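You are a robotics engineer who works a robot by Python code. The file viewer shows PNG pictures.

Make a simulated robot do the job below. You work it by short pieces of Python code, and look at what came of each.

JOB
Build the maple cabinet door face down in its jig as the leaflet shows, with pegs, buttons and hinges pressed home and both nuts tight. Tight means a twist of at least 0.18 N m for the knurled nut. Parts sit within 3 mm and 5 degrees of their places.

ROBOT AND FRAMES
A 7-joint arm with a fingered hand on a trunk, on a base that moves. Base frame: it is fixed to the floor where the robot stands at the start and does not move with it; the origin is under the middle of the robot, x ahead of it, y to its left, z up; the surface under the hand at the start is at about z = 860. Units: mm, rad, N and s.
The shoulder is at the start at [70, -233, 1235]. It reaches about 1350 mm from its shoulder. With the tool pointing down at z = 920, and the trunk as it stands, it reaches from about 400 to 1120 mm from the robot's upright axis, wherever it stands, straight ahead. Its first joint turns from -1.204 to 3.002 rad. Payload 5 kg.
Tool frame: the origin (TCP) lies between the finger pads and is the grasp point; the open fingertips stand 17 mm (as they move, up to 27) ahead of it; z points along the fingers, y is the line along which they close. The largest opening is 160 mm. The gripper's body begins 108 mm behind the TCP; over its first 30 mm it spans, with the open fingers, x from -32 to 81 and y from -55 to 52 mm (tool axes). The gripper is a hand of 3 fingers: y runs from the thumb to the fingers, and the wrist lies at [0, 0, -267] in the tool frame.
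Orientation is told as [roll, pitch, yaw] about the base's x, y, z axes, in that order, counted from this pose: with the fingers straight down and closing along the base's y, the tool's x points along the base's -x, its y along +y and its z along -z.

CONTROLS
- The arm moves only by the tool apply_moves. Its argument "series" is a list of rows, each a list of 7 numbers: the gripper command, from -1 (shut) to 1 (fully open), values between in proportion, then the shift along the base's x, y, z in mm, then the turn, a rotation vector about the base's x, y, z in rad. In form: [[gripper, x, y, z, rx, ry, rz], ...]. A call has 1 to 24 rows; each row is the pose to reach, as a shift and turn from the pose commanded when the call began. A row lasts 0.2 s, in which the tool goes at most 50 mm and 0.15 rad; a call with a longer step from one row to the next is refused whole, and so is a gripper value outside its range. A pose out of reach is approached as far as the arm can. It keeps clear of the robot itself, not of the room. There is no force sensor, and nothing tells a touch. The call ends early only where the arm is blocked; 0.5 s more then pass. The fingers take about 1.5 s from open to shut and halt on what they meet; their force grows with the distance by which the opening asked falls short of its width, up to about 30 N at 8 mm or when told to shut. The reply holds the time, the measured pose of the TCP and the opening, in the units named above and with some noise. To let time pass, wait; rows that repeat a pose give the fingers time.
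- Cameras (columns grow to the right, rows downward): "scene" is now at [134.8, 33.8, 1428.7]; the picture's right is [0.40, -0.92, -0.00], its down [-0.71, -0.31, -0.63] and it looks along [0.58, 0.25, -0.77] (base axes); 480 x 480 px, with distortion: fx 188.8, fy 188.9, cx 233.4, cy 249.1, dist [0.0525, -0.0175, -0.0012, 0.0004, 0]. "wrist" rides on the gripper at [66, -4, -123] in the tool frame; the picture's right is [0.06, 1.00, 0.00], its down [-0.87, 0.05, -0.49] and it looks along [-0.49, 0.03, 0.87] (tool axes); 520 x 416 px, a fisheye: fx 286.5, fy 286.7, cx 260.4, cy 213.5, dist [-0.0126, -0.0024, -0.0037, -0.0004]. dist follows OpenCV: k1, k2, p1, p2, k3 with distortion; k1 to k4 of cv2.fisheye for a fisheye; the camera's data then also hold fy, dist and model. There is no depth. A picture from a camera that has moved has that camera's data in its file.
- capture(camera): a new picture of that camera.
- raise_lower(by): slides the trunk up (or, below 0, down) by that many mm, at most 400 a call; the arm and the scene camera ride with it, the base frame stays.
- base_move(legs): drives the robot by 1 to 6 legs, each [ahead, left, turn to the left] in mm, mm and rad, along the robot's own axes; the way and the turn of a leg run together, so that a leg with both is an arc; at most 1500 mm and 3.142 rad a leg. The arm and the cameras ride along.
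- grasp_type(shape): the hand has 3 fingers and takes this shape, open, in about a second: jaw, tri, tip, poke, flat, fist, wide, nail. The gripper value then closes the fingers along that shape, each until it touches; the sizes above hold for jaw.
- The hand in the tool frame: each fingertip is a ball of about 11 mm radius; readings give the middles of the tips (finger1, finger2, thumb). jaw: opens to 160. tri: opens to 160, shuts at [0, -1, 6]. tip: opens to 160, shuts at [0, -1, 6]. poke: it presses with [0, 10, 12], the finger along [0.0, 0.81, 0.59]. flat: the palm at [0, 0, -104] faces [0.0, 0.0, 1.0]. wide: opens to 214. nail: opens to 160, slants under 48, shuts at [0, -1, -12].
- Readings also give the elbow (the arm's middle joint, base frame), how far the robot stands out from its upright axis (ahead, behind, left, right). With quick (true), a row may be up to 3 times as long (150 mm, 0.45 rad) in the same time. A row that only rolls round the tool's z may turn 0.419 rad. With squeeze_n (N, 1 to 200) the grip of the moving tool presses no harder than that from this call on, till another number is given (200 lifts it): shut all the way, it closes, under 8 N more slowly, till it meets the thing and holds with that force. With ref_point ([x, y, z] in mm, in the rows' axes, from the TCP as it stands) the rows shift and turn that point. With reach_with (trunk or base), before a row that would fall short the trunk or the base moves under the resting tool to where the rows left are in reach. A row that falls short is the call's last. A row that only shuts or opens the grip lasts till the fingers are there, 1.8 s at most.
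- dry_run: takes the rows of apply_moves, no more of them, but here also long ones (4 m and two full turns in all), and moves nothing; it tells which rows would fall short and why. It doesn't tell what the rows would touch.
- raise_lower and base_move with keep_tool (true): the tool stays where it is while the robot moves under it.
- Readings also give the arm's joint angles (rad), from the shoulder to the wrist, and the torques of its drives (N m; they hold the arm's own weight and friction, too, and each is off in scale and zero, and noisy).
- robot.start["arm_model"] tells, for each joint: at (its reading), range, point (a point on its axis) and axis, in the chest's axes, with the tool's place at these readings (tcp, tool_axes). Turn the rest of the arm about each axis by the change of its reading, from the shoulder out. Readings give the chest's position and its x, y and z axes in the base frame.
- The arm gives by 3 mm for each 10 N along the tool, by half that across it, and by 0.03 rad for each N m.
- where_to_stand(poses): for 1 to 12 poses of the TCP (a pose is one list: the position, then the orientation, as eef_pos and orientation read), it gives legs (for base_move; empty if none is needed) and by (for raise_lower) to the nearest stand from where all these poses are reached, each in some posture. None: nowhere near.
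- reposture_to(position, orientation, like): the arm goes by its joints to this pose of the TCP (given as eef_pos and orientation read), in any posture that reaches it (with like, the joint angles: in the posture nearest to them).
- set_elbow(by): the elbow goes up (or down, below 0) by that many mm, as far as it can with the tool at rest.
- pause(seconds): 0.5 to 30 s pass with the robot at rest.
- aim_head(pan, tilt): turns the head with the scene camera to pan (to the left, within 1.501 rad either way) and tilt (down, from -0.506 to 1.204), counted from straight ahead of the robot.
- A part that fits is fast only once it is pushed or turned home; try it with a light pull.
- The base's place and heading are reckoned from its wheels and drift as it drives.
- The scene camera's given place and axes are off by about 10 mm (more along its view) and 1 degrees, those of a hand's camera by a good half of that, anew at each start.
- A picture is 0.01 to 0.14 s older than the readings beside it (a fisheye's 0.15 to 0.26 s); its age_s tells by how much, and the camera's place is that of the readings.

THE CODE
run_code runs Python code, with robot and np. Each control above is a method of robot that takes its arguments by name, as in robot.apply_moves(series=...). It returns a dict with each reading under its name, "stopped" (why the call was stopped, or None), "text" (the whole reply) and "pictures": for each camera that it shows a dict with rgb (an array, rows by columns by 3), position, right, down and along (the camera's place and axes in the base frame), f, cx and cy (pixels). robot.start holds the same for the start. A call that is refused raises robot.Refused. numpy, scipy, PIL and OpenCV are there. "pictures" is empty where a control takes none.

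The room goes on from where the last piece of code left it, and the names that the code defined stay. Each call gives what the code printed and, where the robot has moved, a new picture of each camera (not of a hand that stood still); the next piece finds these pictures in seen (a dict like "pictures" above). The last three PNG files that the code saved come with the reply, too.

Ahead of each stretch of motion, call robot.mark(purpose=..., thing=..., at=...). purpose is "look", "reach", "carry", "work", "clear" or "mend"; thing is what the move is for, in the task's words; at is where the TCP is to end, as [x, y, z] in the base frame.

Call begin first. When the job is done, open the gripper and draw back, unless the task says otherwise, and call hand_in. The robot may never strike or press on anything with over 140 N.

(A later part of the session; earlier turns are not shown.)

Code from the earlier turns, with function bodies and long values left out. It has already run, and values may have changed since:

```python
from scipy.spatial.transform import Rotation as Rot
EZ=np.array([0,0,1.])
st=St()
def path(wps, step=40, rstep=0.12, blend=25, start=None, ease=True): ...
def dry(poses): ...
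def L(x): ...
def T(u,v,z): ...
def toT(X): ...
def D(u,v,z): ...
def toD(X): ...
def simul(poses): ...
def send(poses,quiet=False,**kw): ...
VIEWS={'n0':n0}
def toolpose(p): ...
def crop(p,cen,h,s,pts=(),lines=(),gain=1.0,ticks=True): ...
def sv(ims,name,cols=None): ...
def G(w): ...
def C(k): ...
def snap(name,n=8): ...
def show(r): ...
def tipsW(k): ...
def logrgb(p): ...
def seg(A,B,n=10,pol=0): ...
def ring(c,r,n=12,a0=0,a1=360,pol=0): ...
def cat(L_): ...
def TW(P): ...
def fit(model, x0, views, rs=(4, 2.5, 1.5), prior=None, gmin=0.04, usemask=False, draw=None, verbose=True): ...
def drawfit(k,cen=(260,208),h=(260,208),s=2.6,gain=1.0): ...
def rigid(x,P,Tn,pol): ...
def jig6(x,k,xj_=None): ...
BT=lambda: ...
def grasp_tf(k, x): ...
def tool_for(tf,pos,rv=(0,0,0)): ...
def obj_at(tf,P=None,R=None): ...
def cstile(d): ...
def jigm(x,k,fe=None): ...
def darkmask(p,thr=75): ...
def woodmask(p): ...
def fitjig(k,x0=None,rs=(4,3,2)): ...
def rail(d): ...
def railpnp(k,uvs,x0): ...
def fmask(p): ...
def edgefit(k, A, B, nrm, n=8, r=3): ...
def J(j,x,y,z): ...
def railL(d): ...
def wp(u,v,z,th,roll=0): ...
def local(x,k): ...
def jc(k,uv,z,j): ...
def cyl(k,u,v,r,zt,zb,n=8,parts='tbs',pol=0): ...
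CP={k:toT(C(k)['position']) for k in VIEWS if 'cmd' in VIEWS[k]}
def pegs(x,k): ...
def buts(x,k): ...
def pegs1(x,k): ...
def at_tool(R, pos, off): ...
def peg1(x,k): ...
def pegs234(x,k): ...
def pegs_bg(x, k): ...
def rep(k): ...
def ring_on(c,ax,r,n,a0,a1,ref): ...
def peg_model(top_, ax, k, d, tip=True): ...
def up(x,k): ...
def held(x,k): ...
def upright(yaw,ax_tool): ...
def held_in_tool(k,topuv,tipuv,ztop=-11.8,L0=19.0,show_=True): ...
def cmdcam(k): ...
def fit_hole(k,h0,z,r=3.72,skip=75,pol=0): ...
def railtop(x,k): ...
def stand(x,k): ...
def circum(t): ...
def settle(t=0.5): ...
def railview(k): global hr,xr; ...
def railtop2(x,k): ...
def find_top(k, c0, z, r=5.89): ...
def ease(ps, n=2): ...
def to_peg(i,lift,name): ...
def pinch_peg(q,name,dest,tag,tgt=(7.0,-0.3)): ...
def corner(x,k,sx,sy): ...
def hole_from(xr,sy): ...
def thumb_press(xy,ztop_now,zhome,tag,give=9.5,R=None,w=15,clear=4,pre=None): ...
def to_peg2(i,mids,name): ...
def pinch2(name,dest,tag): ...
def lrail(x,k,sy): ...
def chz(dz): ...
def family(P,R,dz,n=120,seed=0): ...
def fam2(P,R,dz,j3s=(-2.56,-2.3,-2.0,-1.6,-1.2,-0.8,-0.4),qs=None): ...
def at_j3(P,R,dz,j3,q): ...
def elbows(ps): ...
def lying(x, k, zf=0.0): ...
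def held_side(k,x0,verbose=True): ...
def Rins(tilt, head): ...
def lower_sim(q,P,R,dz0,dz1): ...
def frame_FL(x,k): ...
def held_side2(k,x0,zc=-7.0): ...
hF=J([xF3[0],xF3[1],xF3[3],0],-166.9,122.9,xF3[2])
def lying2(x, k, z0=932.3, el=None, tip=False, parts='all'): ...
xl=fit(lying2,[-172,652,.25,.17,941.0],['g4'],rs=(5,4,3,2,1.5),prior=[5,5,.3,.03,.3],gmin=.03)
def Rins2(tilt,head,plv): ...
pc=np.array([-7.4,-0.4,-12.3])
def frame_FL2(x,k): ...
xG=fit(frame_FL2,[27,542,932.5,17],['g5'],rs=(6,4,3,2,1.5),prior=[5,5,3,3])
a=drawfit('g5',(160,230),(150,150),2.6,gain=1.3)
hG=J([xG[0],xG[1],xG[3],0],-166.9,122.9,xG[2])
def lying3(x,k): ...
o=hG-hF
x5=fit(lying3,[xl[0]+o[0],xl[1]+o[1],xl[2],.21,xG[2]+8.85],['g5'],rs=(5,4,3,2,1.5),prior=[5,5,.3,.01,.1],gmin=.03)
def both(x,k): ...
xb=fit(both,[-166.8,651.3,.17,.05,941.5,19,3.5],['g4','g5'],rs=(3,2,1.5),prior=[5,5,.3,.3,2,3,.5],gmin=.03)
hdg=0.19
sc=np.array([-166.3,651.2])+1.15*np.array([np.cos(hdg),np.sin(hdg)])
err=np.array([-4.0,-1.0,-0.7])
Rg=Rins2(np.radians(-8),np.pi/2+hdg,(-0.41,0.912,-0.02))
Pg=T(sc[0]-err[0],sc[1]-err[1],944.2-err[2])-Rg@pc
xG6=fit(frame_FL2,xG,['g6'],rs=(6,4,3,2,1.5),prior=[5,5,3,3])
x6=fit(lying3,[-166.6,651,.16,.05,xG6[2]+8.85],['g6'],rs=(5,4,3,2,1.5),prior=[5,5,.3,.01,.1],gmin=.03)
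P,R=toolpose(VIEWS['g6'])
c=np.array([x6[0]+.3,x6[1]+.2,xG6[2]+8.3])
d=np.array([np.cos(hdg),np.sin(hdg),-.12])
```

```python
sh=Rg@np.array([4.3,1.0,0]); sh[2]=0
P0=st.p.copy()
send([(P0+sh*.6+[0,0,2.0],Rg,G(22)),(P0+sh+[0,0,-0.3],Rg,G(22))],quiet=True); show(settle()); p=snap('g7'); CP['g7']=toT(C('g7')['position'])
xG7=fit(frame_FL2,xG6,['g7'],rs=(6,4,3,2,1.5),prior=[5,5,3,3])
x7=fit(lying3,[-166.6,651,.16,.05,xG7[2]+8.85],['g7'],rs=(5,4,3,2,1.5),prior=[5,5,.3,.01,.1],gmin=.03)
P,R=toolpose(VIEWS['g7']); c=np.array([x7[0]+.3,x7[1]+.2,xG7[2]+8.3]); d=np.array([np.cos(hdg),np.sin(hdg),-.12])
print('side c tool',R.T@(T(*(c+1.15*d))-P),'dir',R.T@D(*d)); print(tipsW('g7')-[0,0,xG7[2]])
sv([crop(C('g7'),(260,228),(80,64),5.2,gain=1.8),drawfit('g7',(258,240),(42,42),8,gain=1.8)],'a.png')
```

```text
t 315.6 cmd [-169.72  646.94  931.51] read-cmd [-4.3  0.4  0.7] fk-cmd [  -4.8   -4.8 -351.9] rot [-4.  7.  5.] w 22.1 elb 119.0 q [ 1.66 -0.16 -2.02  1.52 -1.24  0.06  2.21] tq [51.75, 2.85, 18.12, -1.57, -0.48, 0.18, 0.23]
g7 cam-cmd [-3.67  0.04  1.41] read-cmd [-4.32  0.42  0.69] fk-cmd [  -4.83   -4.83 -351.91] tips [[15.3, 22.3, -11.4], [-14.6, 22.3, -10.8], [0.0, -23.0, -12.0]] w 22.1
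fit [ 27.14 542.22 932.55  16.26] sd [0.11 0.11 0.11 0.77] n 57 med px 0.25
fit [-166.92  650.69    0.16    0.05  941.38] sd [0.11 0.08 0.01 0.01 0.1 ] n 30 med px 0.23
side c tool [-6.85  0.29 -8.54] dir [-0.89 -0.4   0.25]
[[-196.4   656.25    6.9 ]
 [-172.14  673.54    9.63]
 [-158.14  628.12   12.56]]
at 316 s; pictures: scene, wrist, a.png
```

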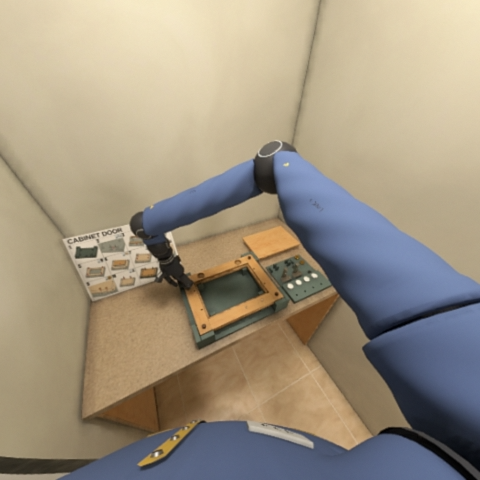

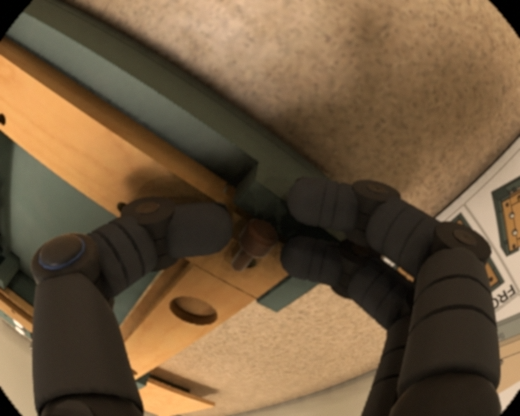

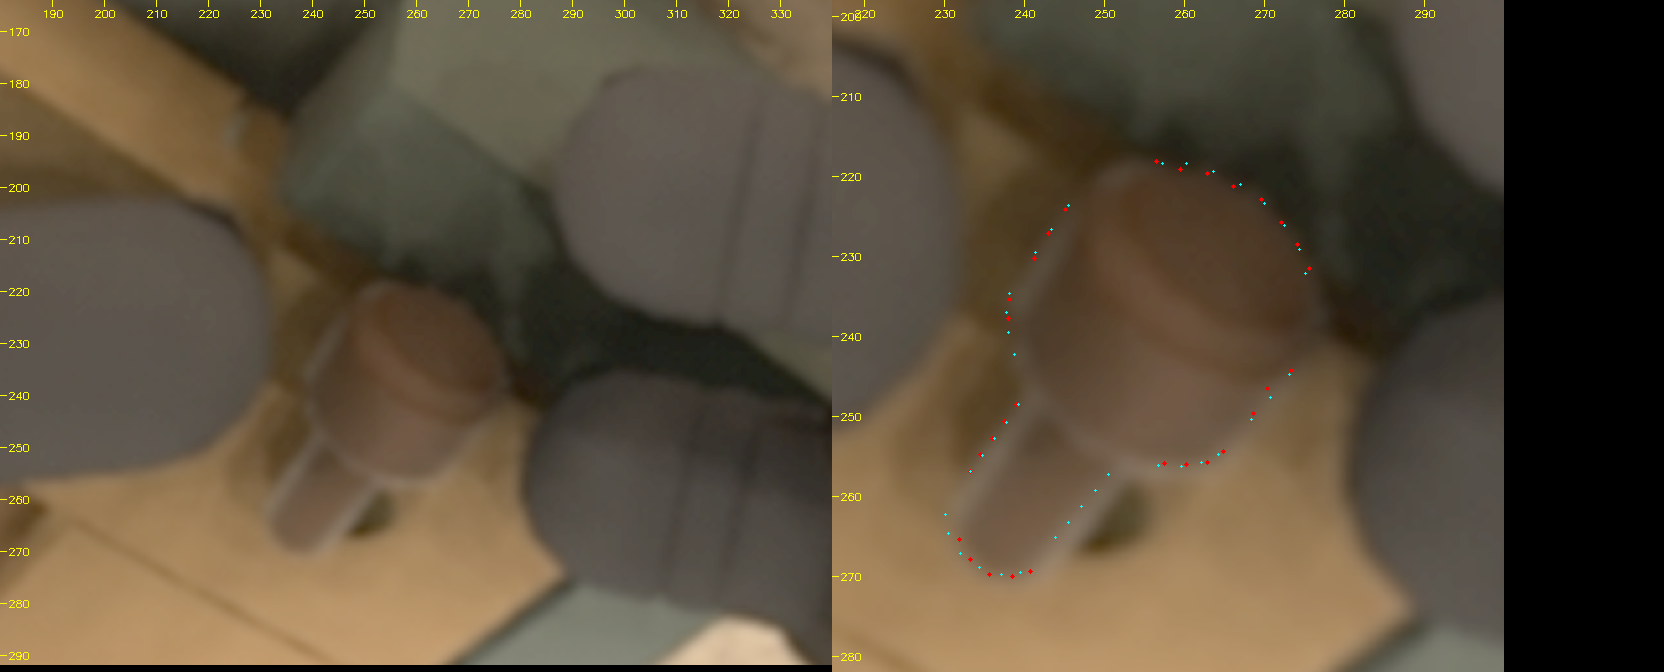

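```python
P1=st.p.copy()
send([(P1,Rg,G(8.0))]*3,squeeze_n=8)
p=snap('g8')
send([(P1+[0,0,.5],Rg,G(4.0))]*2+[(P1+[0,0,d],Rg,G(4.0)) for d in (4,10)],squeeze_n=18,quiet=True); show(settle())
p=snap('g9'); settle(1.5); p=snap('g10')
sv([crop(C(t),(256,240),(40,40),7.5,gain=1.9) for t in ('g8','g9','g10')],'a.png')
```

```text
t 317.2 cmd [-169.72  646.94  931.51] read-cmd [-3.5  1.9  0.6] fk-cmd [  -5.2   -4.  -351.8] rot [-4.  7.  5.] w 13.0 elb 119.0 q [ 1.66 -0.16 -2.02  1.52 -1.24  0.06  2.21] tq [51.7, 4.75, 15.87, -1.88, -1.95, 0.23, 0.17]
g8 cam-cmd [-5.9  -1.36  1.02] read-cmd [-3.47  1.92  0.59] fk-cmd [  -5.16   -4.02 -351.81] tips [[14.8, 17.8, -11.9], [-15.2, 14.5, -12.9], [0.0, -17.4, -14.7]] w 13.0
t 319.0 cmd [-169.72  646.94  941.51] read-cmd [-2.6  0.1  0.3] fk-cmd [  -3.5   -4.1 -351.9] rot [-4.  7.  5.] w 6.2 elb 122.0 q [ 1.67 -0.15 -2.    1.53 -1.25  0.07  2.21] tq [51.15, 2.63, 18.26, -1.38, -0.42, 0.06, 0.14]
g9 cam-cmd [-3.48 -0.72  0.16] read-cmd [-2.62  0.13  0.29] fk-cmd [  -3.45   -4.14 -351.91] tips [[14.6, 11.3, -12.5], [-15.0, 13.7, -12.4], [-0.4, -15.6, -14.1]] w 6.2
g10 cam-cmd [-3.57 -0.69  0.16] read-cmd [-2.68  0.26  0.29] fk-cmd [  -3.45   -4.14 -351.91] tips [[14.6, 11.3, -12.5], [-15.0, 13.6, -11.4], [-0.4, -15.6, -14.1]] w 6.5
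at 321 s; pictures: scene, wrist, a.png
```

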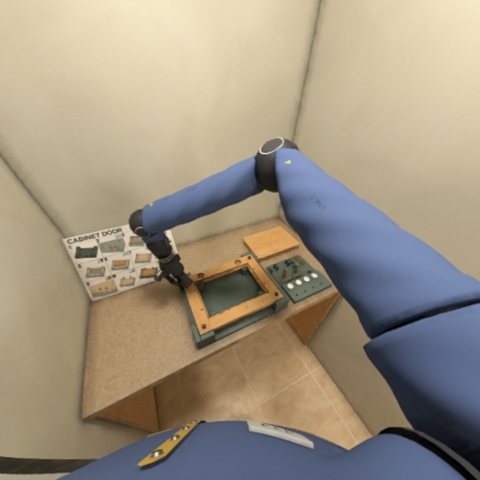

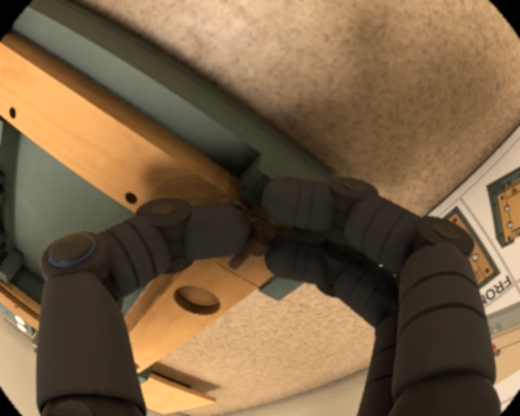

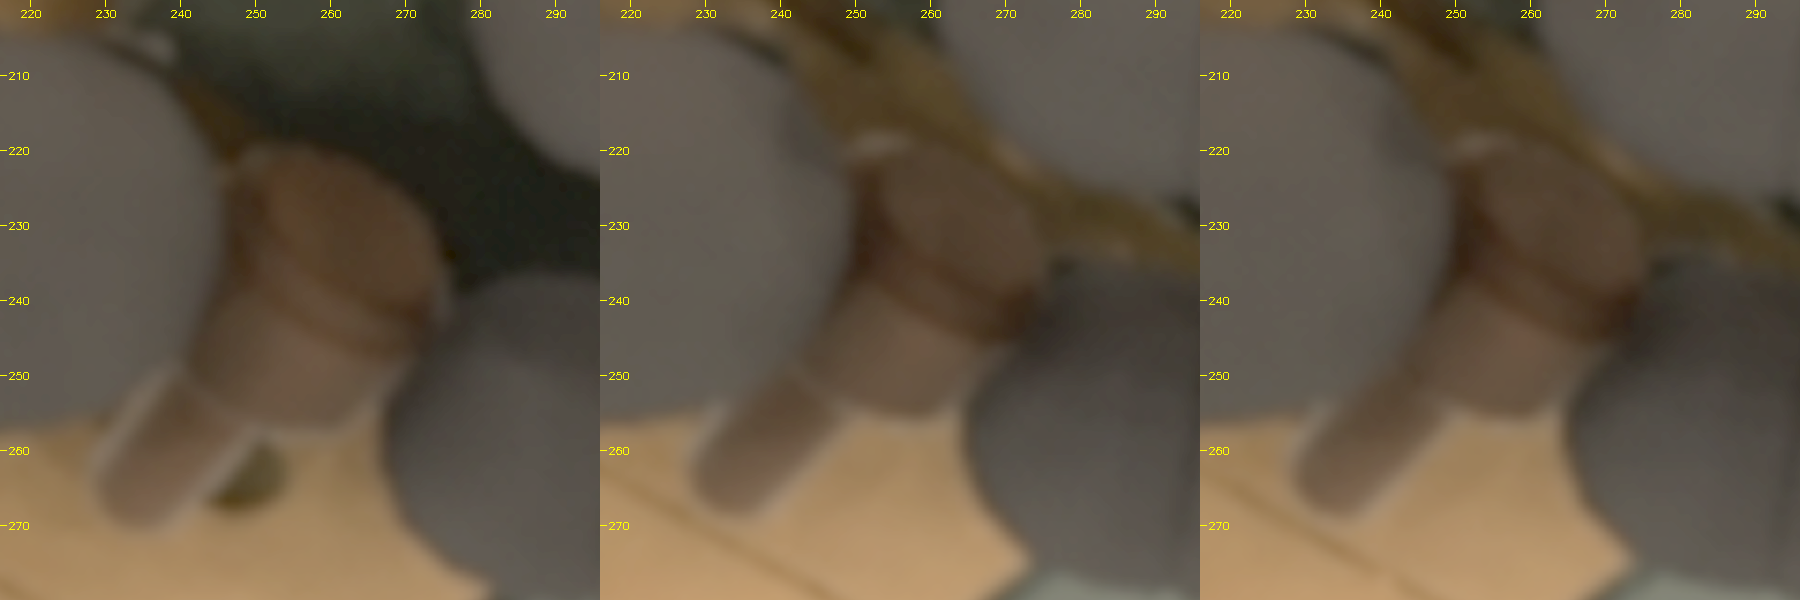

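```python
def held_side3(k,x0,zc=-8.7):
    CP[k]=toT(C(k)['position']); P,R=toolpose(VIEWS[k])
    def m(x,k):
        d=np.array([np.cos(x[2])*np.cos(x[3]),np.sin(x[2])*np.cos(x[3]),np.sin(x[3])]); c=toT(P+R@np.r_[x[:2],zc]); d=toD(R@d); cp=CP[k]
        n=np.cross(d,cp-c); n/=np.linalg.norm(n); ref=cp-c
        S=[ring_on(c-d*5.25,-d,5.89,6,130,230,ref),ring_on(c+d*5.25,-d,7.7,8,-45,35,ref),ring_on(c+d*24.25,-d,3.28,8,-95,95,ref)]
        S+=[seg(c+d*14+n*3.4,c+d*22+n*3.4,4),seg(c+d*14-n*3.4,c+d*22-n*3.4,4)]
        return cat(S)
    x=fit(m,x0,[k],rs=(4,3,2,1.5),prior=[5,5,.3,.3],gmin=.02)
    d=np.array([np.cos(x[2])*np.cos(x[3]),np.sin(x[2])*np.cos(x[3]),np.sin(x[3])]); c=np.r_[x[:2],zc]
    print('head',toT(P+R@c),'tip',toT(P+R@(c+24.25*d)),'dir',toD(R@d).round(3)); return x,c,d
xs,cs,ds=held_side3('g10',[-5.8,1.0,3.68,.19]); sv([drawfit('g10',(252,243),(35,35),11,gain=2)],'a.png')
def Rdown(d,head):
    f=np.array([0,0,1.])-d*d[2]; f/=np.linalg.norm(f); F=D(-np.sin(head),np.cos(head),0)
    return np.stack([-EZ,F,np.cross(-EZ,F)],1)@np.stack([d,f,np.cross(d,f)],1).T
HP={'thumb':([-.4,-15.6,-14],11.6),'f2':([-15,13.7,-12],10.6),'f1':([15,11.3,-12.5],10.6),'tmid':([0,-29,-18],11.6),'tj':([0,-42,-23],12),'tmid2':([0,-56,-39],13),'tj2':([0,-70,-56],15),'tprox':([0,-55,-85],15),'body':([-32,-55,-108],0),'body2':([-32,-55,-138],0),'wrist':([0,0,-267],55)}
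for hd in (1.57,1.95,2.2):
    R=Rdown(ds,hd); Pq=T(-166.9,122.9,0)-R@(cs+24.25*ds); print('hd',hd,'z',toD(R[:,2]).round(2))
    for n_,(t,r_) in HP.items(): print('   ',n_,(toT(Pq+R@np.array(t,float))-[0,0,r_]).round(1))
```

```text
fit [-6.25  0.52  3.65  0.19] sd [0.15 0.17 0.01 0.01] n 23 med px 0.27
head [-166.13  650.94  950.79] tip [-142.06  653.6   949.51] dir [ 0.99  0.11 -0.05]
hd 1.57 z [-0.98  0.   -0.18]
    thumb [-161.2  106.    11. ]
    f2 [-163.4  138.7   13. ]
    f1 [-167.6  122.    37.8]
    tmid [-156.2   94.     5.7]
    tj [-150.1   82.7    0. ]
    tmid2 [-133.1   70.4   -4.7]
    tj2 [-115.2   58.1  -10.2]
    tprox [-88.   71.2   2.3]
    body [-60.2  86.7  -6. ]
    body2 [-30.7  86.7  -0.4]
    wrist [ 86.  119.2  22.1]
hd 1.95 z [-0.91 -0.36 -0.18]
    thumb [-155.3  109.3   11. ]
    f2 [-169.5  138.8   13. ]
    f1 [-167.2  121.9   37.8]
    tmid [-146.2  100.1    5.7]
    tj [-136.4   91.8    0. ]
    tmid2 [-116.1   86.7   -4.7]
    tj2 [-94.8  81.9 -10.2]
    tprox [-74.5 104.2   2.3]
    body [-54.4 128.9  -6. ]
    body2 [-27.  139.8  -0.4]
    wrist [ 69.3 213.3  22.1]
hd 2.2 z [-0.79 -0.58 -0.18]
    thumb [-152.3  112.6   11. ]
    f2 [-173.4  137.7   13. ]
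    f1 [-166.9  121.8   37.8]
    tmid [-141.2  105.9    5.7]
    tj [-129.6  100.3    0. ]
    tmid2 [-108.7  100.4   -4.7]
    tj2 [-86.9 101.  -10.2]
    tprox [-72.7 127.6   2.3]
    body [-59.4 156.5  -6. ]
    body2 [-35.5 173.9  -0.4]
    wrist [ 39.6 268.9  22.1]
at 321 s; pictures: a.png
```

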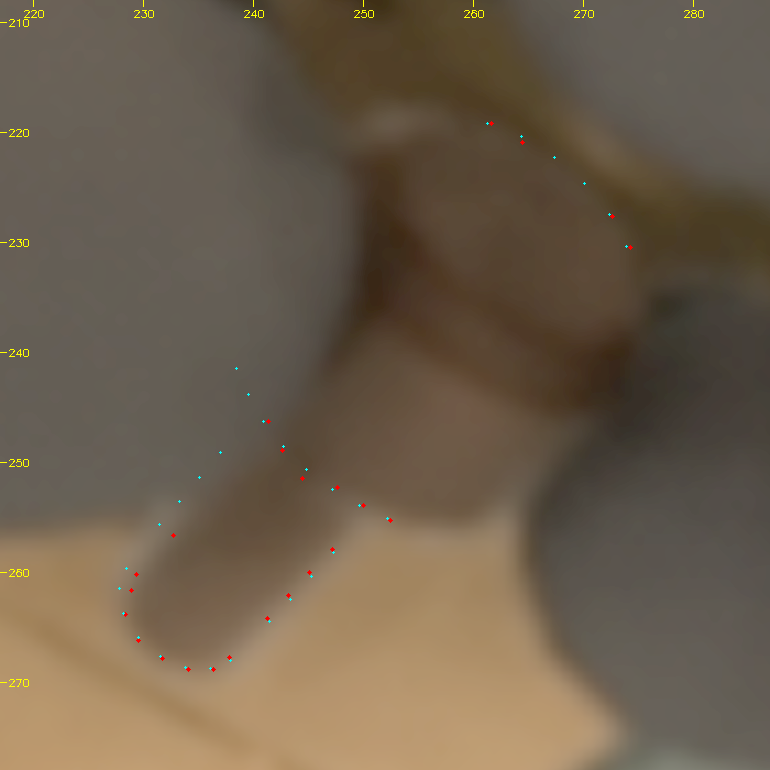

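```python
lean=Rot.from_rotvec(D(1,1,0)/np.sqrt(2)*np.radians(-5)).as_matrix()
Rj=lean@Rdown(ds,1.92); tipT=cs+24.25*ds
print('peg dir',toD(Rj@ds))
Pq=T(-166.9,122.9,0)-Rj@tipT
for n_,(t,r_) in HP.items(): print('   ',n_,(toT(Pq+Rj@np.array(t,float))-[0,0,r_]).round(1))
Pe=T(-143.0,663.0,933+12)-Rj@tipT
P0=st.p.copy(); rv=Rot.from_matrix(Rj@Rg.T).as_rotvec(); Rm=lambda f: Rot.from_rotvec(rv*f).as_matrix()@Rg
ps=path([(np.r_[(P0[:2]*.6+Pe[:2]*.4),Pe[2]+6],Rm(.3),None),(Pe+[0,0,6],Rm(.85),None),(Pe,Rj,None)],step=30,rstep=.125,blend=10)
for p_,R_,g_ in ps: print(toT(p_+R_@tipT).round(0),end=' ')
print(simul(ps)); dry(ps)
```

```text
peg dir [ 0.06 -0.06 -1.  ]
    thumb [-157.2  110.4   12.4]
    f2 [-170.4  140.3   11.8]
    f1 [-170.2  124.9   37.6]
    tmid [-148.1  100.6    8.3]
    tj [-138.2   91.7    3.8]
    tmid2 [-117.8   85.8    0.7]
    tj2 [-96.6  80.3  -3.2]
    tprox [-76.3 102.7   9.2]
    body [-54.1 125.3   0.8]
    body2 [-26.8 135.8   7.4]
    wrist [ 66.9 211.2  31.4]
[-141.  654.  953.] [-138.  656.  960.] [-136.  658.  966.] [-135.  659.  973.] [-134.  660.  971.] [-134.  661.  967.] [-134.  662.  964.] [-134.  663.  961.] [-135.  663.  958.] [-136.  664.  956.] [-138.  664.  952.] [-141.  663.  947.] [-143.  663.  945.] (array([ 1.28,  0.2 , -1.78,  1.13, -0.83,  1.18,  1.53]), np.float64(318.4931796616178), np.float64(0.012576055593530538))
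every row is in reach
fingertips at the last pose, as now bent (base frame): [[573.0, 360.0, 993.0], [587.0, 367.0, 967.0], [563.0, 344.0, 969.0]]
at 321 s; pictures: scene, wrist
```

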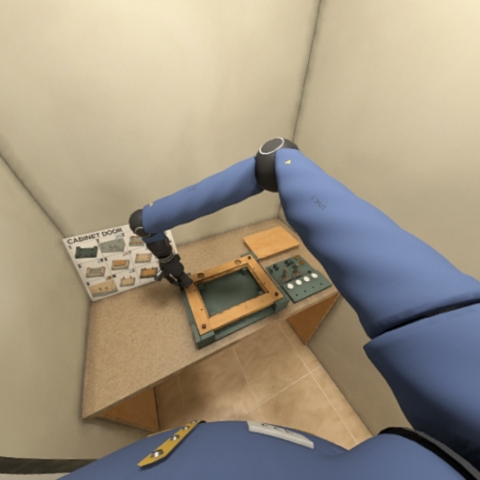

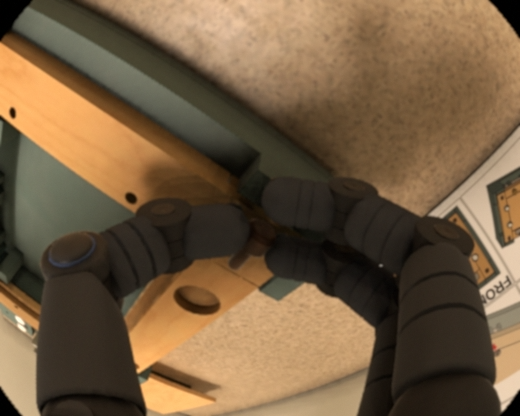

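```python
robot.mark(purpose='carry',thing='fourth peg',at=L(Pe-[0,0,17]))
send(ps,quiet=True); show(settle()); p=snap('g11'); CP['g11']=toT(C('g11')['position'])
xF=fit(frame_FL,[26,542.8,932.7,16.5],['g11'],rs=(6,4,3,2,1.5),prior=[5,5,3,3])
a=drawfit('g11',(150,230),(150,150),2.4)
hF=J([xF[0],xF[1],xF[3],0],-166.9,122.9,xF[2]); print('hole',hF)
hh=fit_hole('g11',hF,xF[2],r=4.1,skip=10)
xs,cs,ds=held_side3('g11',xs); sv([a,drawfit('g11',(244,250),(40,40),9,gain=1.6)],'a.png')
print(toT(st.last['elbow']))
```

```text
t 324.1 cmd [-152.46  658.18  972.59] read-cmd [-0.6  1.4  0.3] fk-cmd [  -4.6   -5.  -358.5] rot [ 5. -0.  2.] w 5.0 elb 293.0 q [ 1.28  0.2  -1.78  1.12 -0.84  1.17  1.51] tq [58.06, -1.27, 18.73, 3.46, 0.88, 1.74, 0.2]
g11 cam-cmd [-1.63 -0.38  0.77] read-cmd [-0.57  1.45  0.31] fk-cmd [  -4.57   -4.96 -358.52] tips [[14.6, 11.3, -12.5], [-15.0, 13.6, -11.4], [-0.4, -14.5, -12.9]] w 5.0
fit [ 24.91 543.01 933.14  18.85] sd [0.09 0.1  0.12 0.72] n 68 med px 0.27
hole [-144.28  662.75  933.14]
fit [-144.38  662.53    4.1 ] sd [0.09 0.08 0.05] n 14 med px 0.14
fit [-6.09  0.57  3.64  0.23] sd [0.18 0.17 0.01 0.01] n 24 med px 0.34
head [-144.54  664.5   969.35] tip [-144.11  662.99  945.15] dir [ 0.02 -0.06 -1.  ]
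[ 292.93  370.12 1280.4 ]
at 324 s; pictures: scene, wrist, a.png
```

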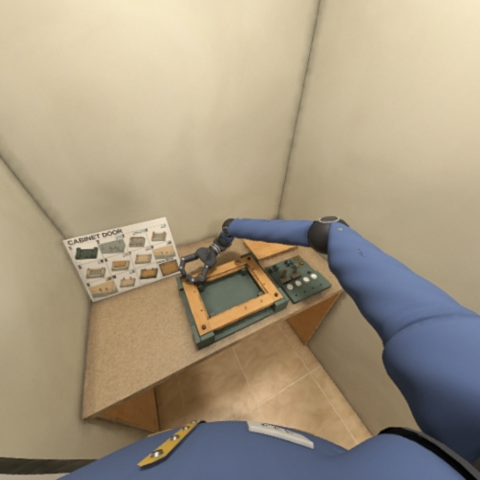

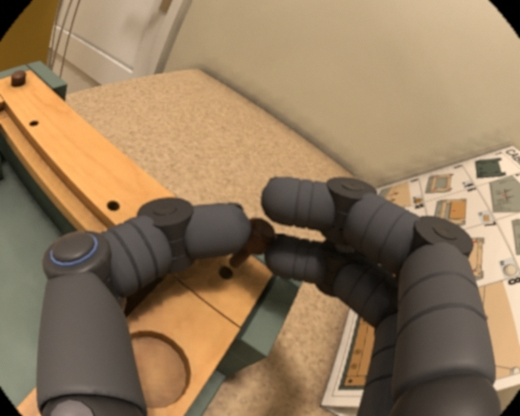

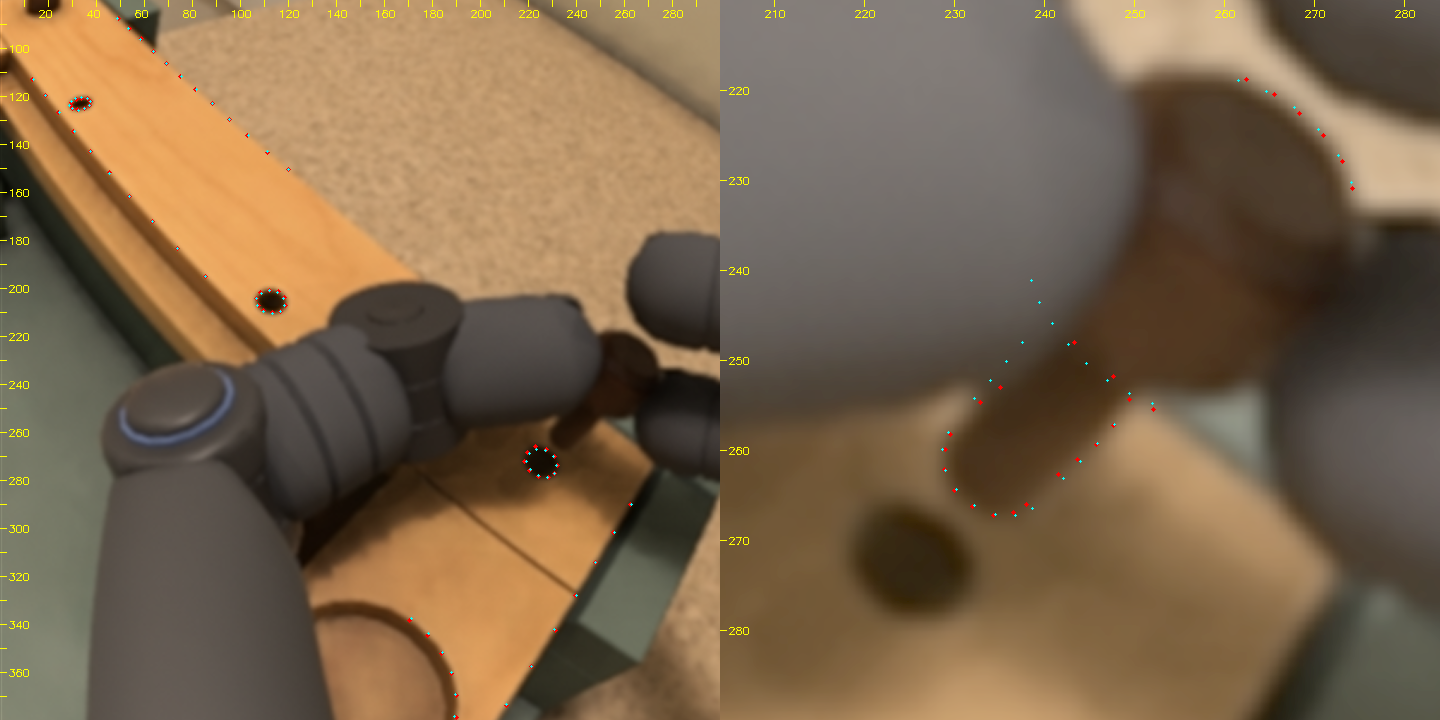

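```python
ry=np.array([-144.11,662.99,945.15])-CP['g11']; ry/=-ry[2]; print('ray',ry)
P0=st.p.copy(); dl=D(-0.27-0.7*ry[0],-0.46-0.7*ry[1],-10.4)
send([(P0+dl*.55,Rj,st.g),(P0+dl,Rj,st.g)],quiet=True); show(settle()); p=snap('g12',16); CP['g12']=toT(C('g12')['position'])
xF2=fit(frame_FL,xF,['g12'],rs=(4,3,2,1.5),prior=[5,5,3,3])
hF2=J([xF2[0],xF2[1],xF2[3],0],-166.9,122.9,xF2[2])+np.r_[hh[:2]-hF[:2],0]; print('hole',hF2)
P,R=toolpose(VIEWS['g12']); tp=toT(P+R@(cs+24.25*ds)); print('tip',tp,'tip-hole',tp-hF2)
ax=toD(R@ds)
sv([crop(C('g12'),(238,258),(24,24),15,gain=2.0,lines=[TW(ring(hF2,4.1,25,0,375)[0]),TW(ring(tp,3.28,25,0,375)[0])]),crop(C('g12'),(238,258),(24,24),15,gain=2.0)],'a.png')
```

```text
ray [-0.87 -0.03 -1.  ]
t 325.3 cmd [-152.12  657.75  962.19] read-cmd [-2.4 -0.6  1.2] fk-cmd [  -5.6   -5.6 -357.8] rot [6. 0. 2.] w 5.0 elb 287.0 q [ 1.27  0.19 -1.79  1.11 -0.84  1.18  1.5 ] tq [57.88, -1.24, 18.34, 3.41, 0.8, 1.75, 0.22]
g12 cam-cmd [-3.05 -0.88 -1.43] read-cmd [-2.45 -0.64  1.21] fk-cmd [  -5.55   -5.64 -357.82] tips [[14.6, 11.3, -12.5], [-15.0, 13.6, -11.4], [-0.4, -14.5, -12.9]] w 5.0
fit [ 25.92 543.5  933.39  17.68] sd [0.08 0.1  0.1  0.67] n 66 med px 0.22
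hole [-143.23  663.21  933.39]
tip [-143.76  662.57  934.76] tip-hole [-0.53 -0.64  1.37]
at 325 s; pictures: scene, wrist, a.png
```

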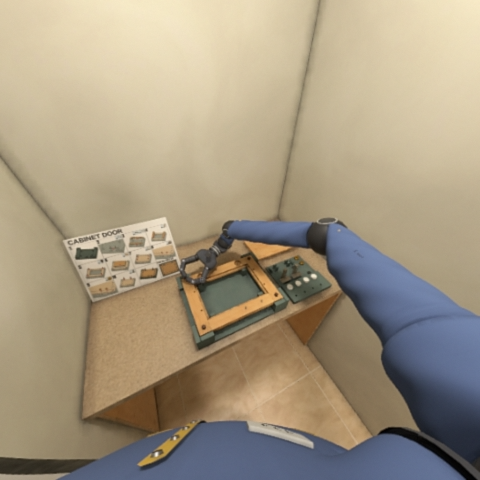

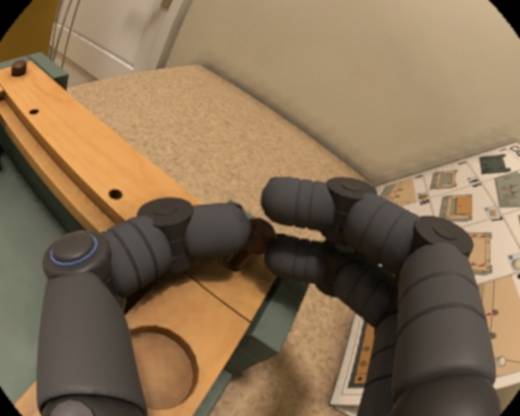

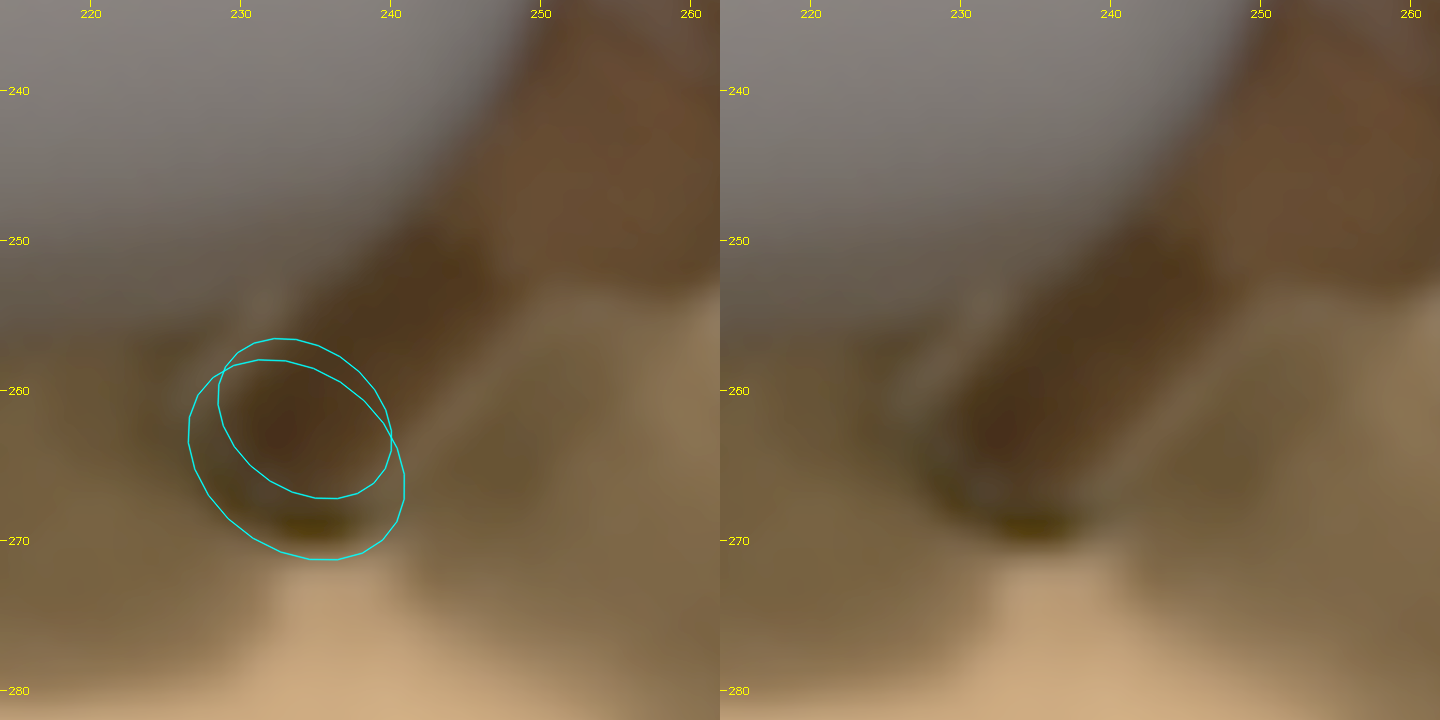

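```python
P0=st.p.copy()
send([(P0+D(.7,.7,-1.1),Rj,st.g)],quiet=True); show(settle()); p=snap('g13',16); CP['g13']=toT(C('g13')['position'])
def chk(k,x0):
    xF2=fit(frame_FL,x0,[k],rs=(4,3,2,1.5),prior=[5,5,3,3])
    hF2=J([xF2[0],xF2[1],xF2[3],0],-166.9,122.9,xF2[2])+np.r_[hh[:2]-hF[:2],0]
    P,R=toolpose(VIEWS[k]); tp=toT(P+R@(cs+24.25*ds)); print('hole',hF2,'tip-hole',tp-hF2)
    sv([crop(C(k),(245,250),(32,32),11,gain=2.0,lines=[TW(ring(hF2,4.1,25,0,375)[0]),TW(ring(tp,3.28,25,0,375)[0])]),crop(C(k),(245,250),(32,32),11,gain=2.0),crop(C('g12'),(245,250),(32,32),11,gain=2.0)],'a.png')
    return xF2,hF2,tp
xF3,hF3,tp=chk('g13',xF2)
```

```text
t 326.2 cmd [-151.42  658.45  961.09] read-cmd [-2.3  0.2  1.4] fk-cmd [  -5.7   -4.9 -358.3] rot [ 6. -1.  4.] w 5.0 elb 290.0 q [ 1.27  0.18 -1.79  1.1  -0.84  1.18  1.5 ] tq [57.23, -1.6, 18.23, 3.24, 0.79, 1.91, 0.2]
g13 cam-cmd [-4.76 -1.07 -0.37] read-cmd [-2.3   0.16  1.41] fk-cmd [  -5.69   -4.9  -358.29] tips [[14.6, 11.3, -12.5], [-15.0, 13.6, -11.4], [-0.4, -14.5, -12.9]] w 5.0
fit [ 26.18 543.17 933.47  18.98] sd [0.09 0.1  0.1  0.66] n 66 med px 0.22
hole [-143.13  662.66  933.47] tip-hole [0.07 0.6  0.19]
at 326 s; pictures: scene, wrist
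```

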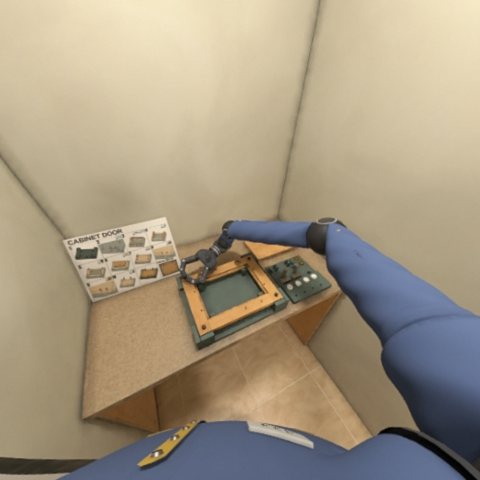

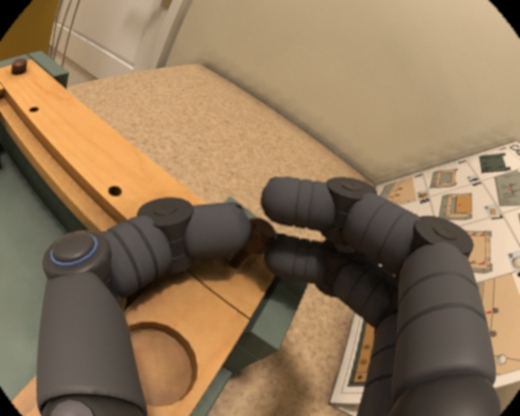

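View /tmp/a.png

```text
The path /tmp/a.png does not exist. Please provide a valid path.
```

```python
import os; print(os.getcwd())
k='g13'
sv([crop(C(k),(238,258),(24,24),14,gain=2.0,lines=[TW(ring(hF3,4.1,25,0,375)[0]),TW(ring(tp,3.28,25,0,375)[0])]),crop(C(k),(238,258),(24,24),14,gain=2.0),crop(C('g12'),(238,258),(24,24),14,gain=2.0)],'b.png')
```

```text
/workdir/runs/start0
at 326 s; pictures: none, as the robot has not moved
```

View /workdir/runs/start0/b.png

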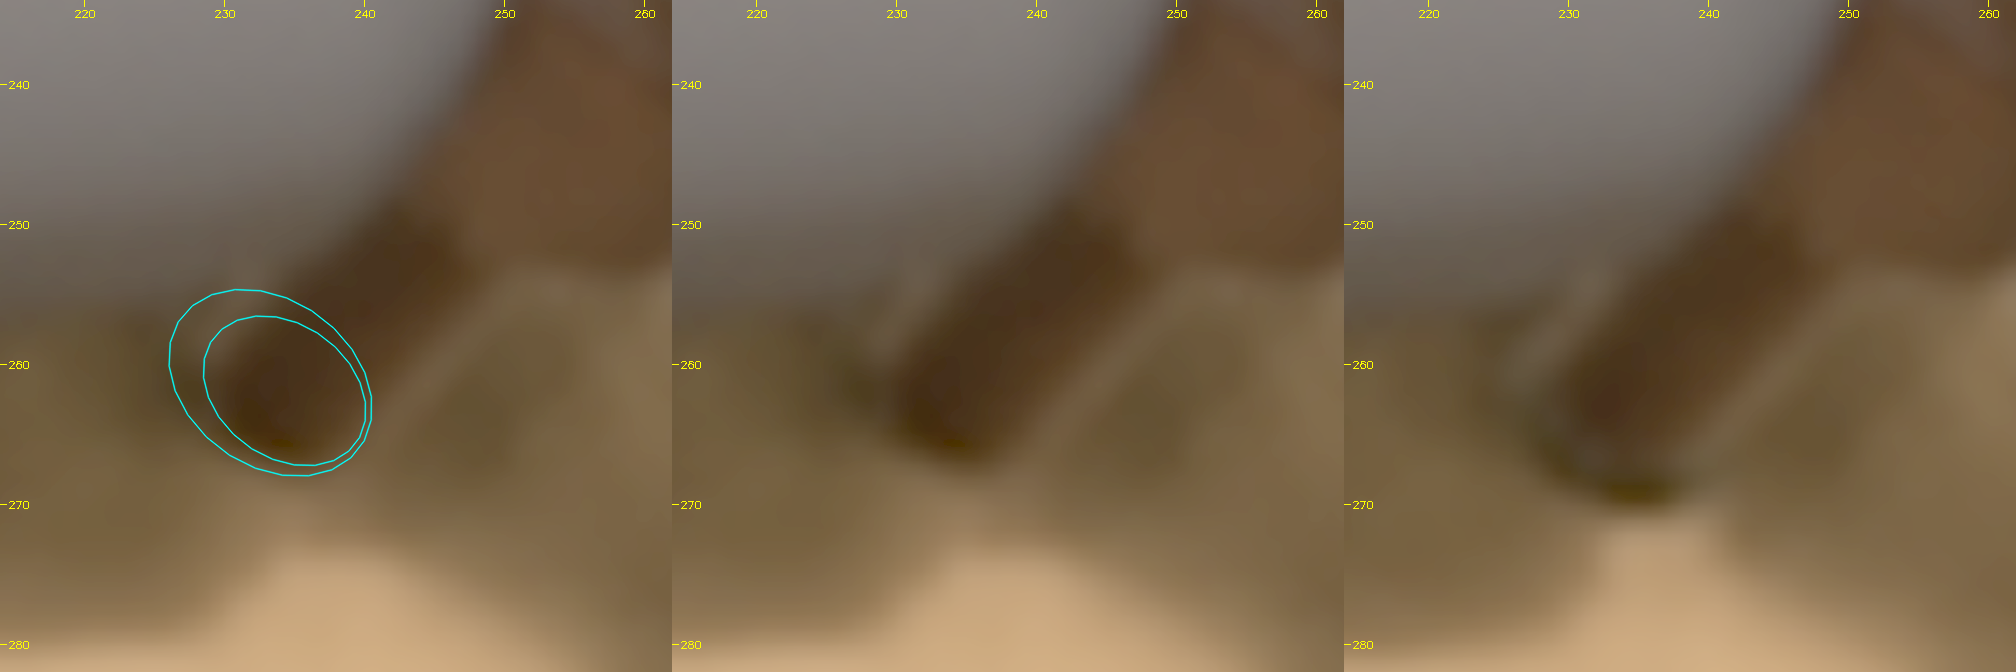

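```python
P0=st.p.copy()
robot.mark(purpose='work',thing='fourth peg',at=L(P0-[0,0,6]))
send([(P0+D(.1,-.2,-1.5),Rj,st.g),(P0+D(.15,-.3,-3.0),Rj,st.g)],quiet=True); show(settle()); p=snap('g14',16); CP['g14']=toT(C('g14')['position'])
xF4,hF4,tp=chk('g14',xF3)
sv([crop(C('g14'),(248,246),(34,34),10,gain=2.0,lines=[TW(ring(hF4,4.1,25,0,375)[0])]),crop(C('g13'),(248,246),(34,34),10,gain=2.0)],'c.png')
```

```text
t 327.4 cmd [-151.27  658.15  958.09] read-cmd [-2.5 -1.6 -0.2] fk-cmd [  -4.8   -5.5 -357.8] rot [ 4. -1.  4.] w 5.0 elb 286.0 q [ 1.27  0.18 -1.8   1.1  -0.84  1.18  1.49] tq [57.17, -0.88, 18.23, 3.33, 0.83, 1.76, 0.19]
g14 cam-cmd [-3.95 -0.6  -1.13] read-cmd [-2.55 -1.63 -0.19] fk-cmd [  -4.75   -5.49 -357.8 ] tips [[14.6, 11.3, -12.5], [-15.0, 13.6, -11.4], [-0.4, -14.5, -12.9]] w 5.0
fit [ 26.24 543.43 933.24  18.52] sd [0.09 0.11 0.1  0.76] n 65 med px 0.26
hole [-143.01  663.    933.24] tip-hole [ 0.12 -0.06 -2.58]
at 327 s; pictures: scene, wrist, c.png
```

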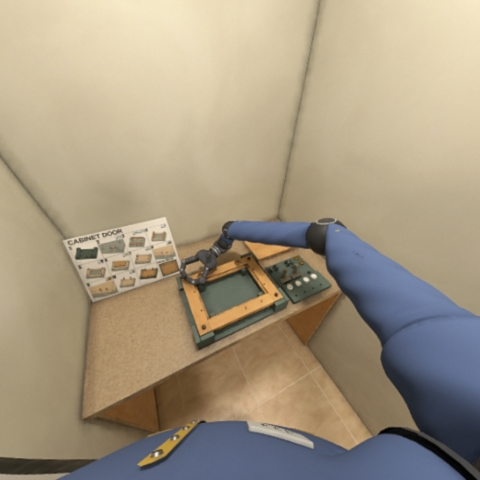

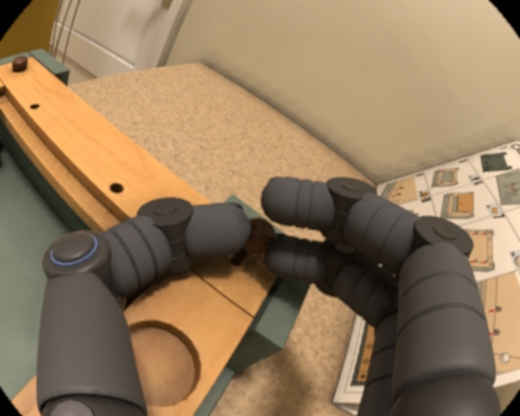

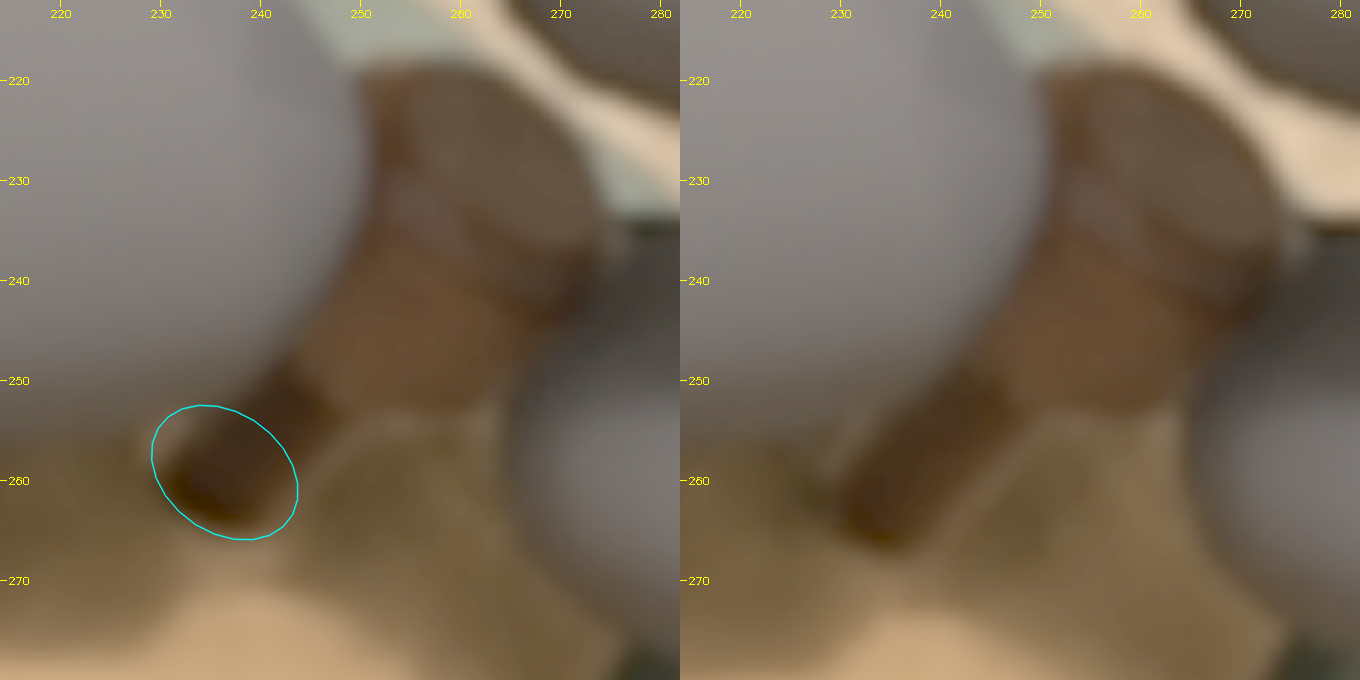

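```python
P0=st.p.copy()
send([(P0+D(.1,-.2,-2.3),Rj,st.g),(P0+D(.2,-.5,-4.6),Rj,st.g)],quiet=True); show(settle()); p=snap('g15',16); CP['g15']=toT(C('g15')['position'])
xF5,hF5,tp=chk('g15',xF4)
sv([crop(C('g15'),(248,246),(34,34),10,gain=2.0,lines=[TW(ring(hF5,4.1,25,0,375)[0])]),crop(C('g14'),(248,246),(34,34),10,gain=2.0)],'d.png')
```

```text
t 328.5 cmd [-151.07  657.65  953.49] read-cmd [-2.3 -0.2  2.9] fk-cmd [  -6.4   -4.3 -355.1] rot [-4. -6.  4.] w 4.8 elb 283.0 q [ 1.27  0.18 -1.8   1.09 -0.84  1.19  1.5 ] tq [51.27, -0.74, 12.78, 1.23, 0.72, -1.18, -0.13]
g15 cam-cmd [-4.57 -1.2   3.57] read-cmd [-2.32 -0.22  2.91] fk-cmd [  -6.36   -4.27 -355.09] tips [[14.6, 11.3, -12.5], [-15.0, 13.6, -11.4], [-0.4, -14.5, -12.9]] w 4.8
fit [ 26.17 542.6  929.93  16.96] sd [0.08 0.11 0.09 0.76] n 63 med px 0.21
hole [-142.89  662.43  929.93] tip-hole [ 0.31 -0.23 -3.88]
at 329 s; pictures: scene, wrist, d.png
```

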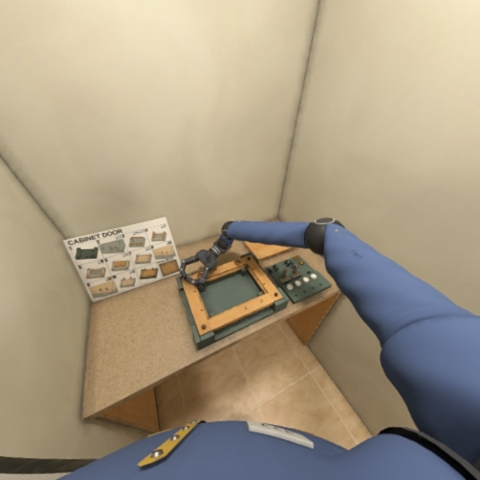

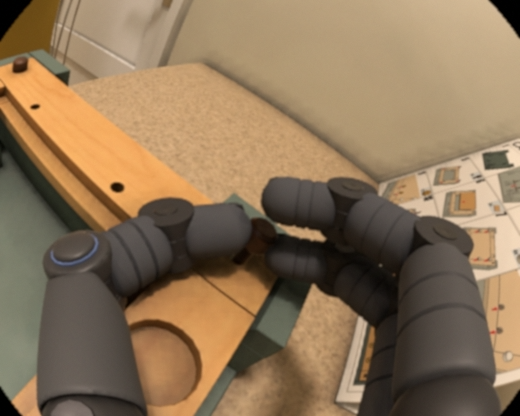

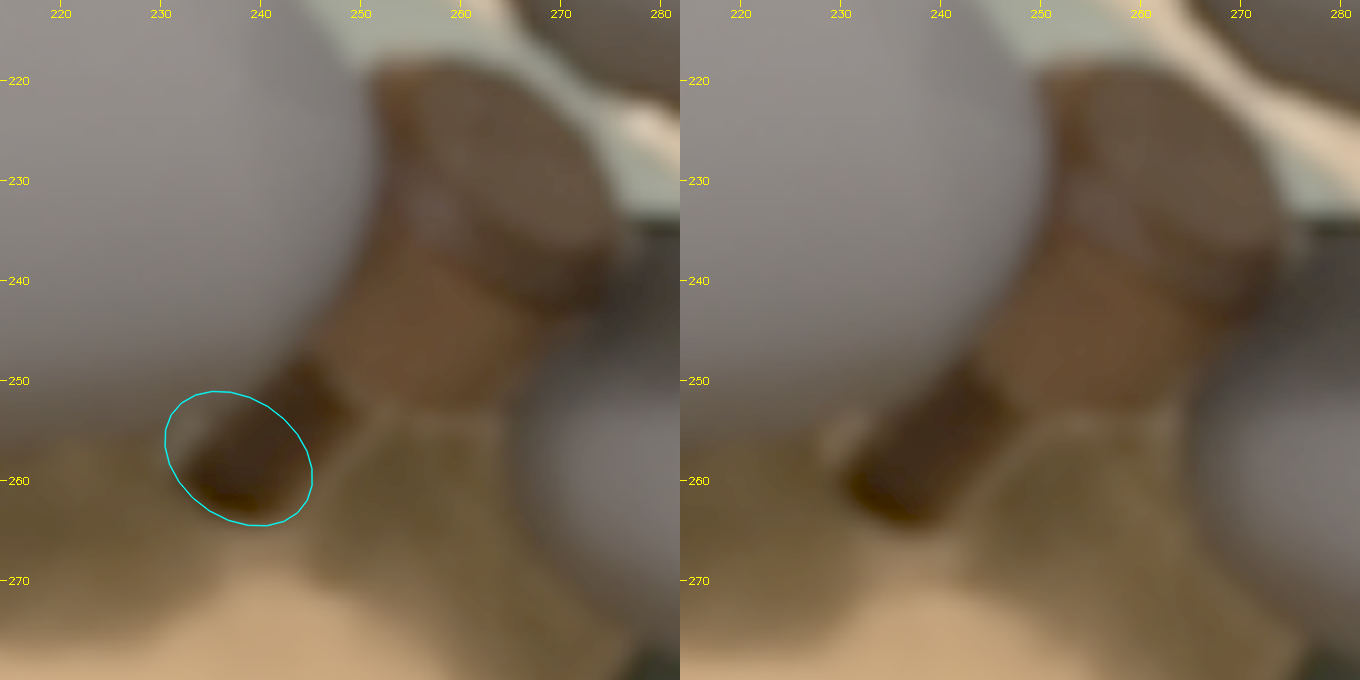

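```python
P0=st.p.copy()
robot.mark(purpose='clear',thing='fourth peg',at=L(P0+[0,0,24]))
send([(P0+[0,0,2.6],Rj,G(9)),(P0+[0,0,3.4],Rj,G(16)),(P0+[0,0,6],Rj,G(18)),(P0+[0,0,14],Rj,G(18)),(P0+[0,0,24],Rj,G(18))],squeeze_n=200,quiet=True); show(settle()); p=snap('g16'); CP['g16']=toT(C('g16')['position'])
xF6=fit(frame_FL,xF4,['g16'],rs=(4,3,2,1.5),prior=[5,5,3,3])
hF6=J([xF6[0],xF6[1],xF6[3],0],-166.9,122.9,xF6[2]); print(hF6)
sv([crop(C('g16'),(235,258),(40,40),9,gain=1.6,lines=[TW(ring(hF6+[0,0,25.6],5.9,25,0,375)[0]),TW(ring(hF6+[0,0,15.1],7.95,25,0,375)[0])])],'a.png')
```

```text
t 331.0 cmd [-151.07  657.65  977.49] read-cmd [-1.7  1.2  0. ] fk-cmd [  -3.9   -4.1 -357.6] rot [2. 3. 3.] w 18.2 elb 293.0 q [ 1.28  0.2  -1.77  1.13 -0.85  1.17  1.51] tq [57.31, -0.51, 18.49, 3.38, 0.86, 1.93, 0.2]
g16 cam-cmd [-2.52 -0.36 -1.1 ] read-cmd [-1.72  1.16  0.01] fk-cmd [  -3.85   -4.09 -357.64] tips [[15.2, 19.5, -11.7], [-16.0, 19.0, -12.0], [-0.1, -22.6, -12.8]] w 18.2
fit [ 25.1  542.26 933.81  18.04] sd [0.08 0.1  0.11 0.65] n 66 med px 0.24
[-143.99  662.13  933.81]
at 331 s; pictures: scene, wrist, a.png
```

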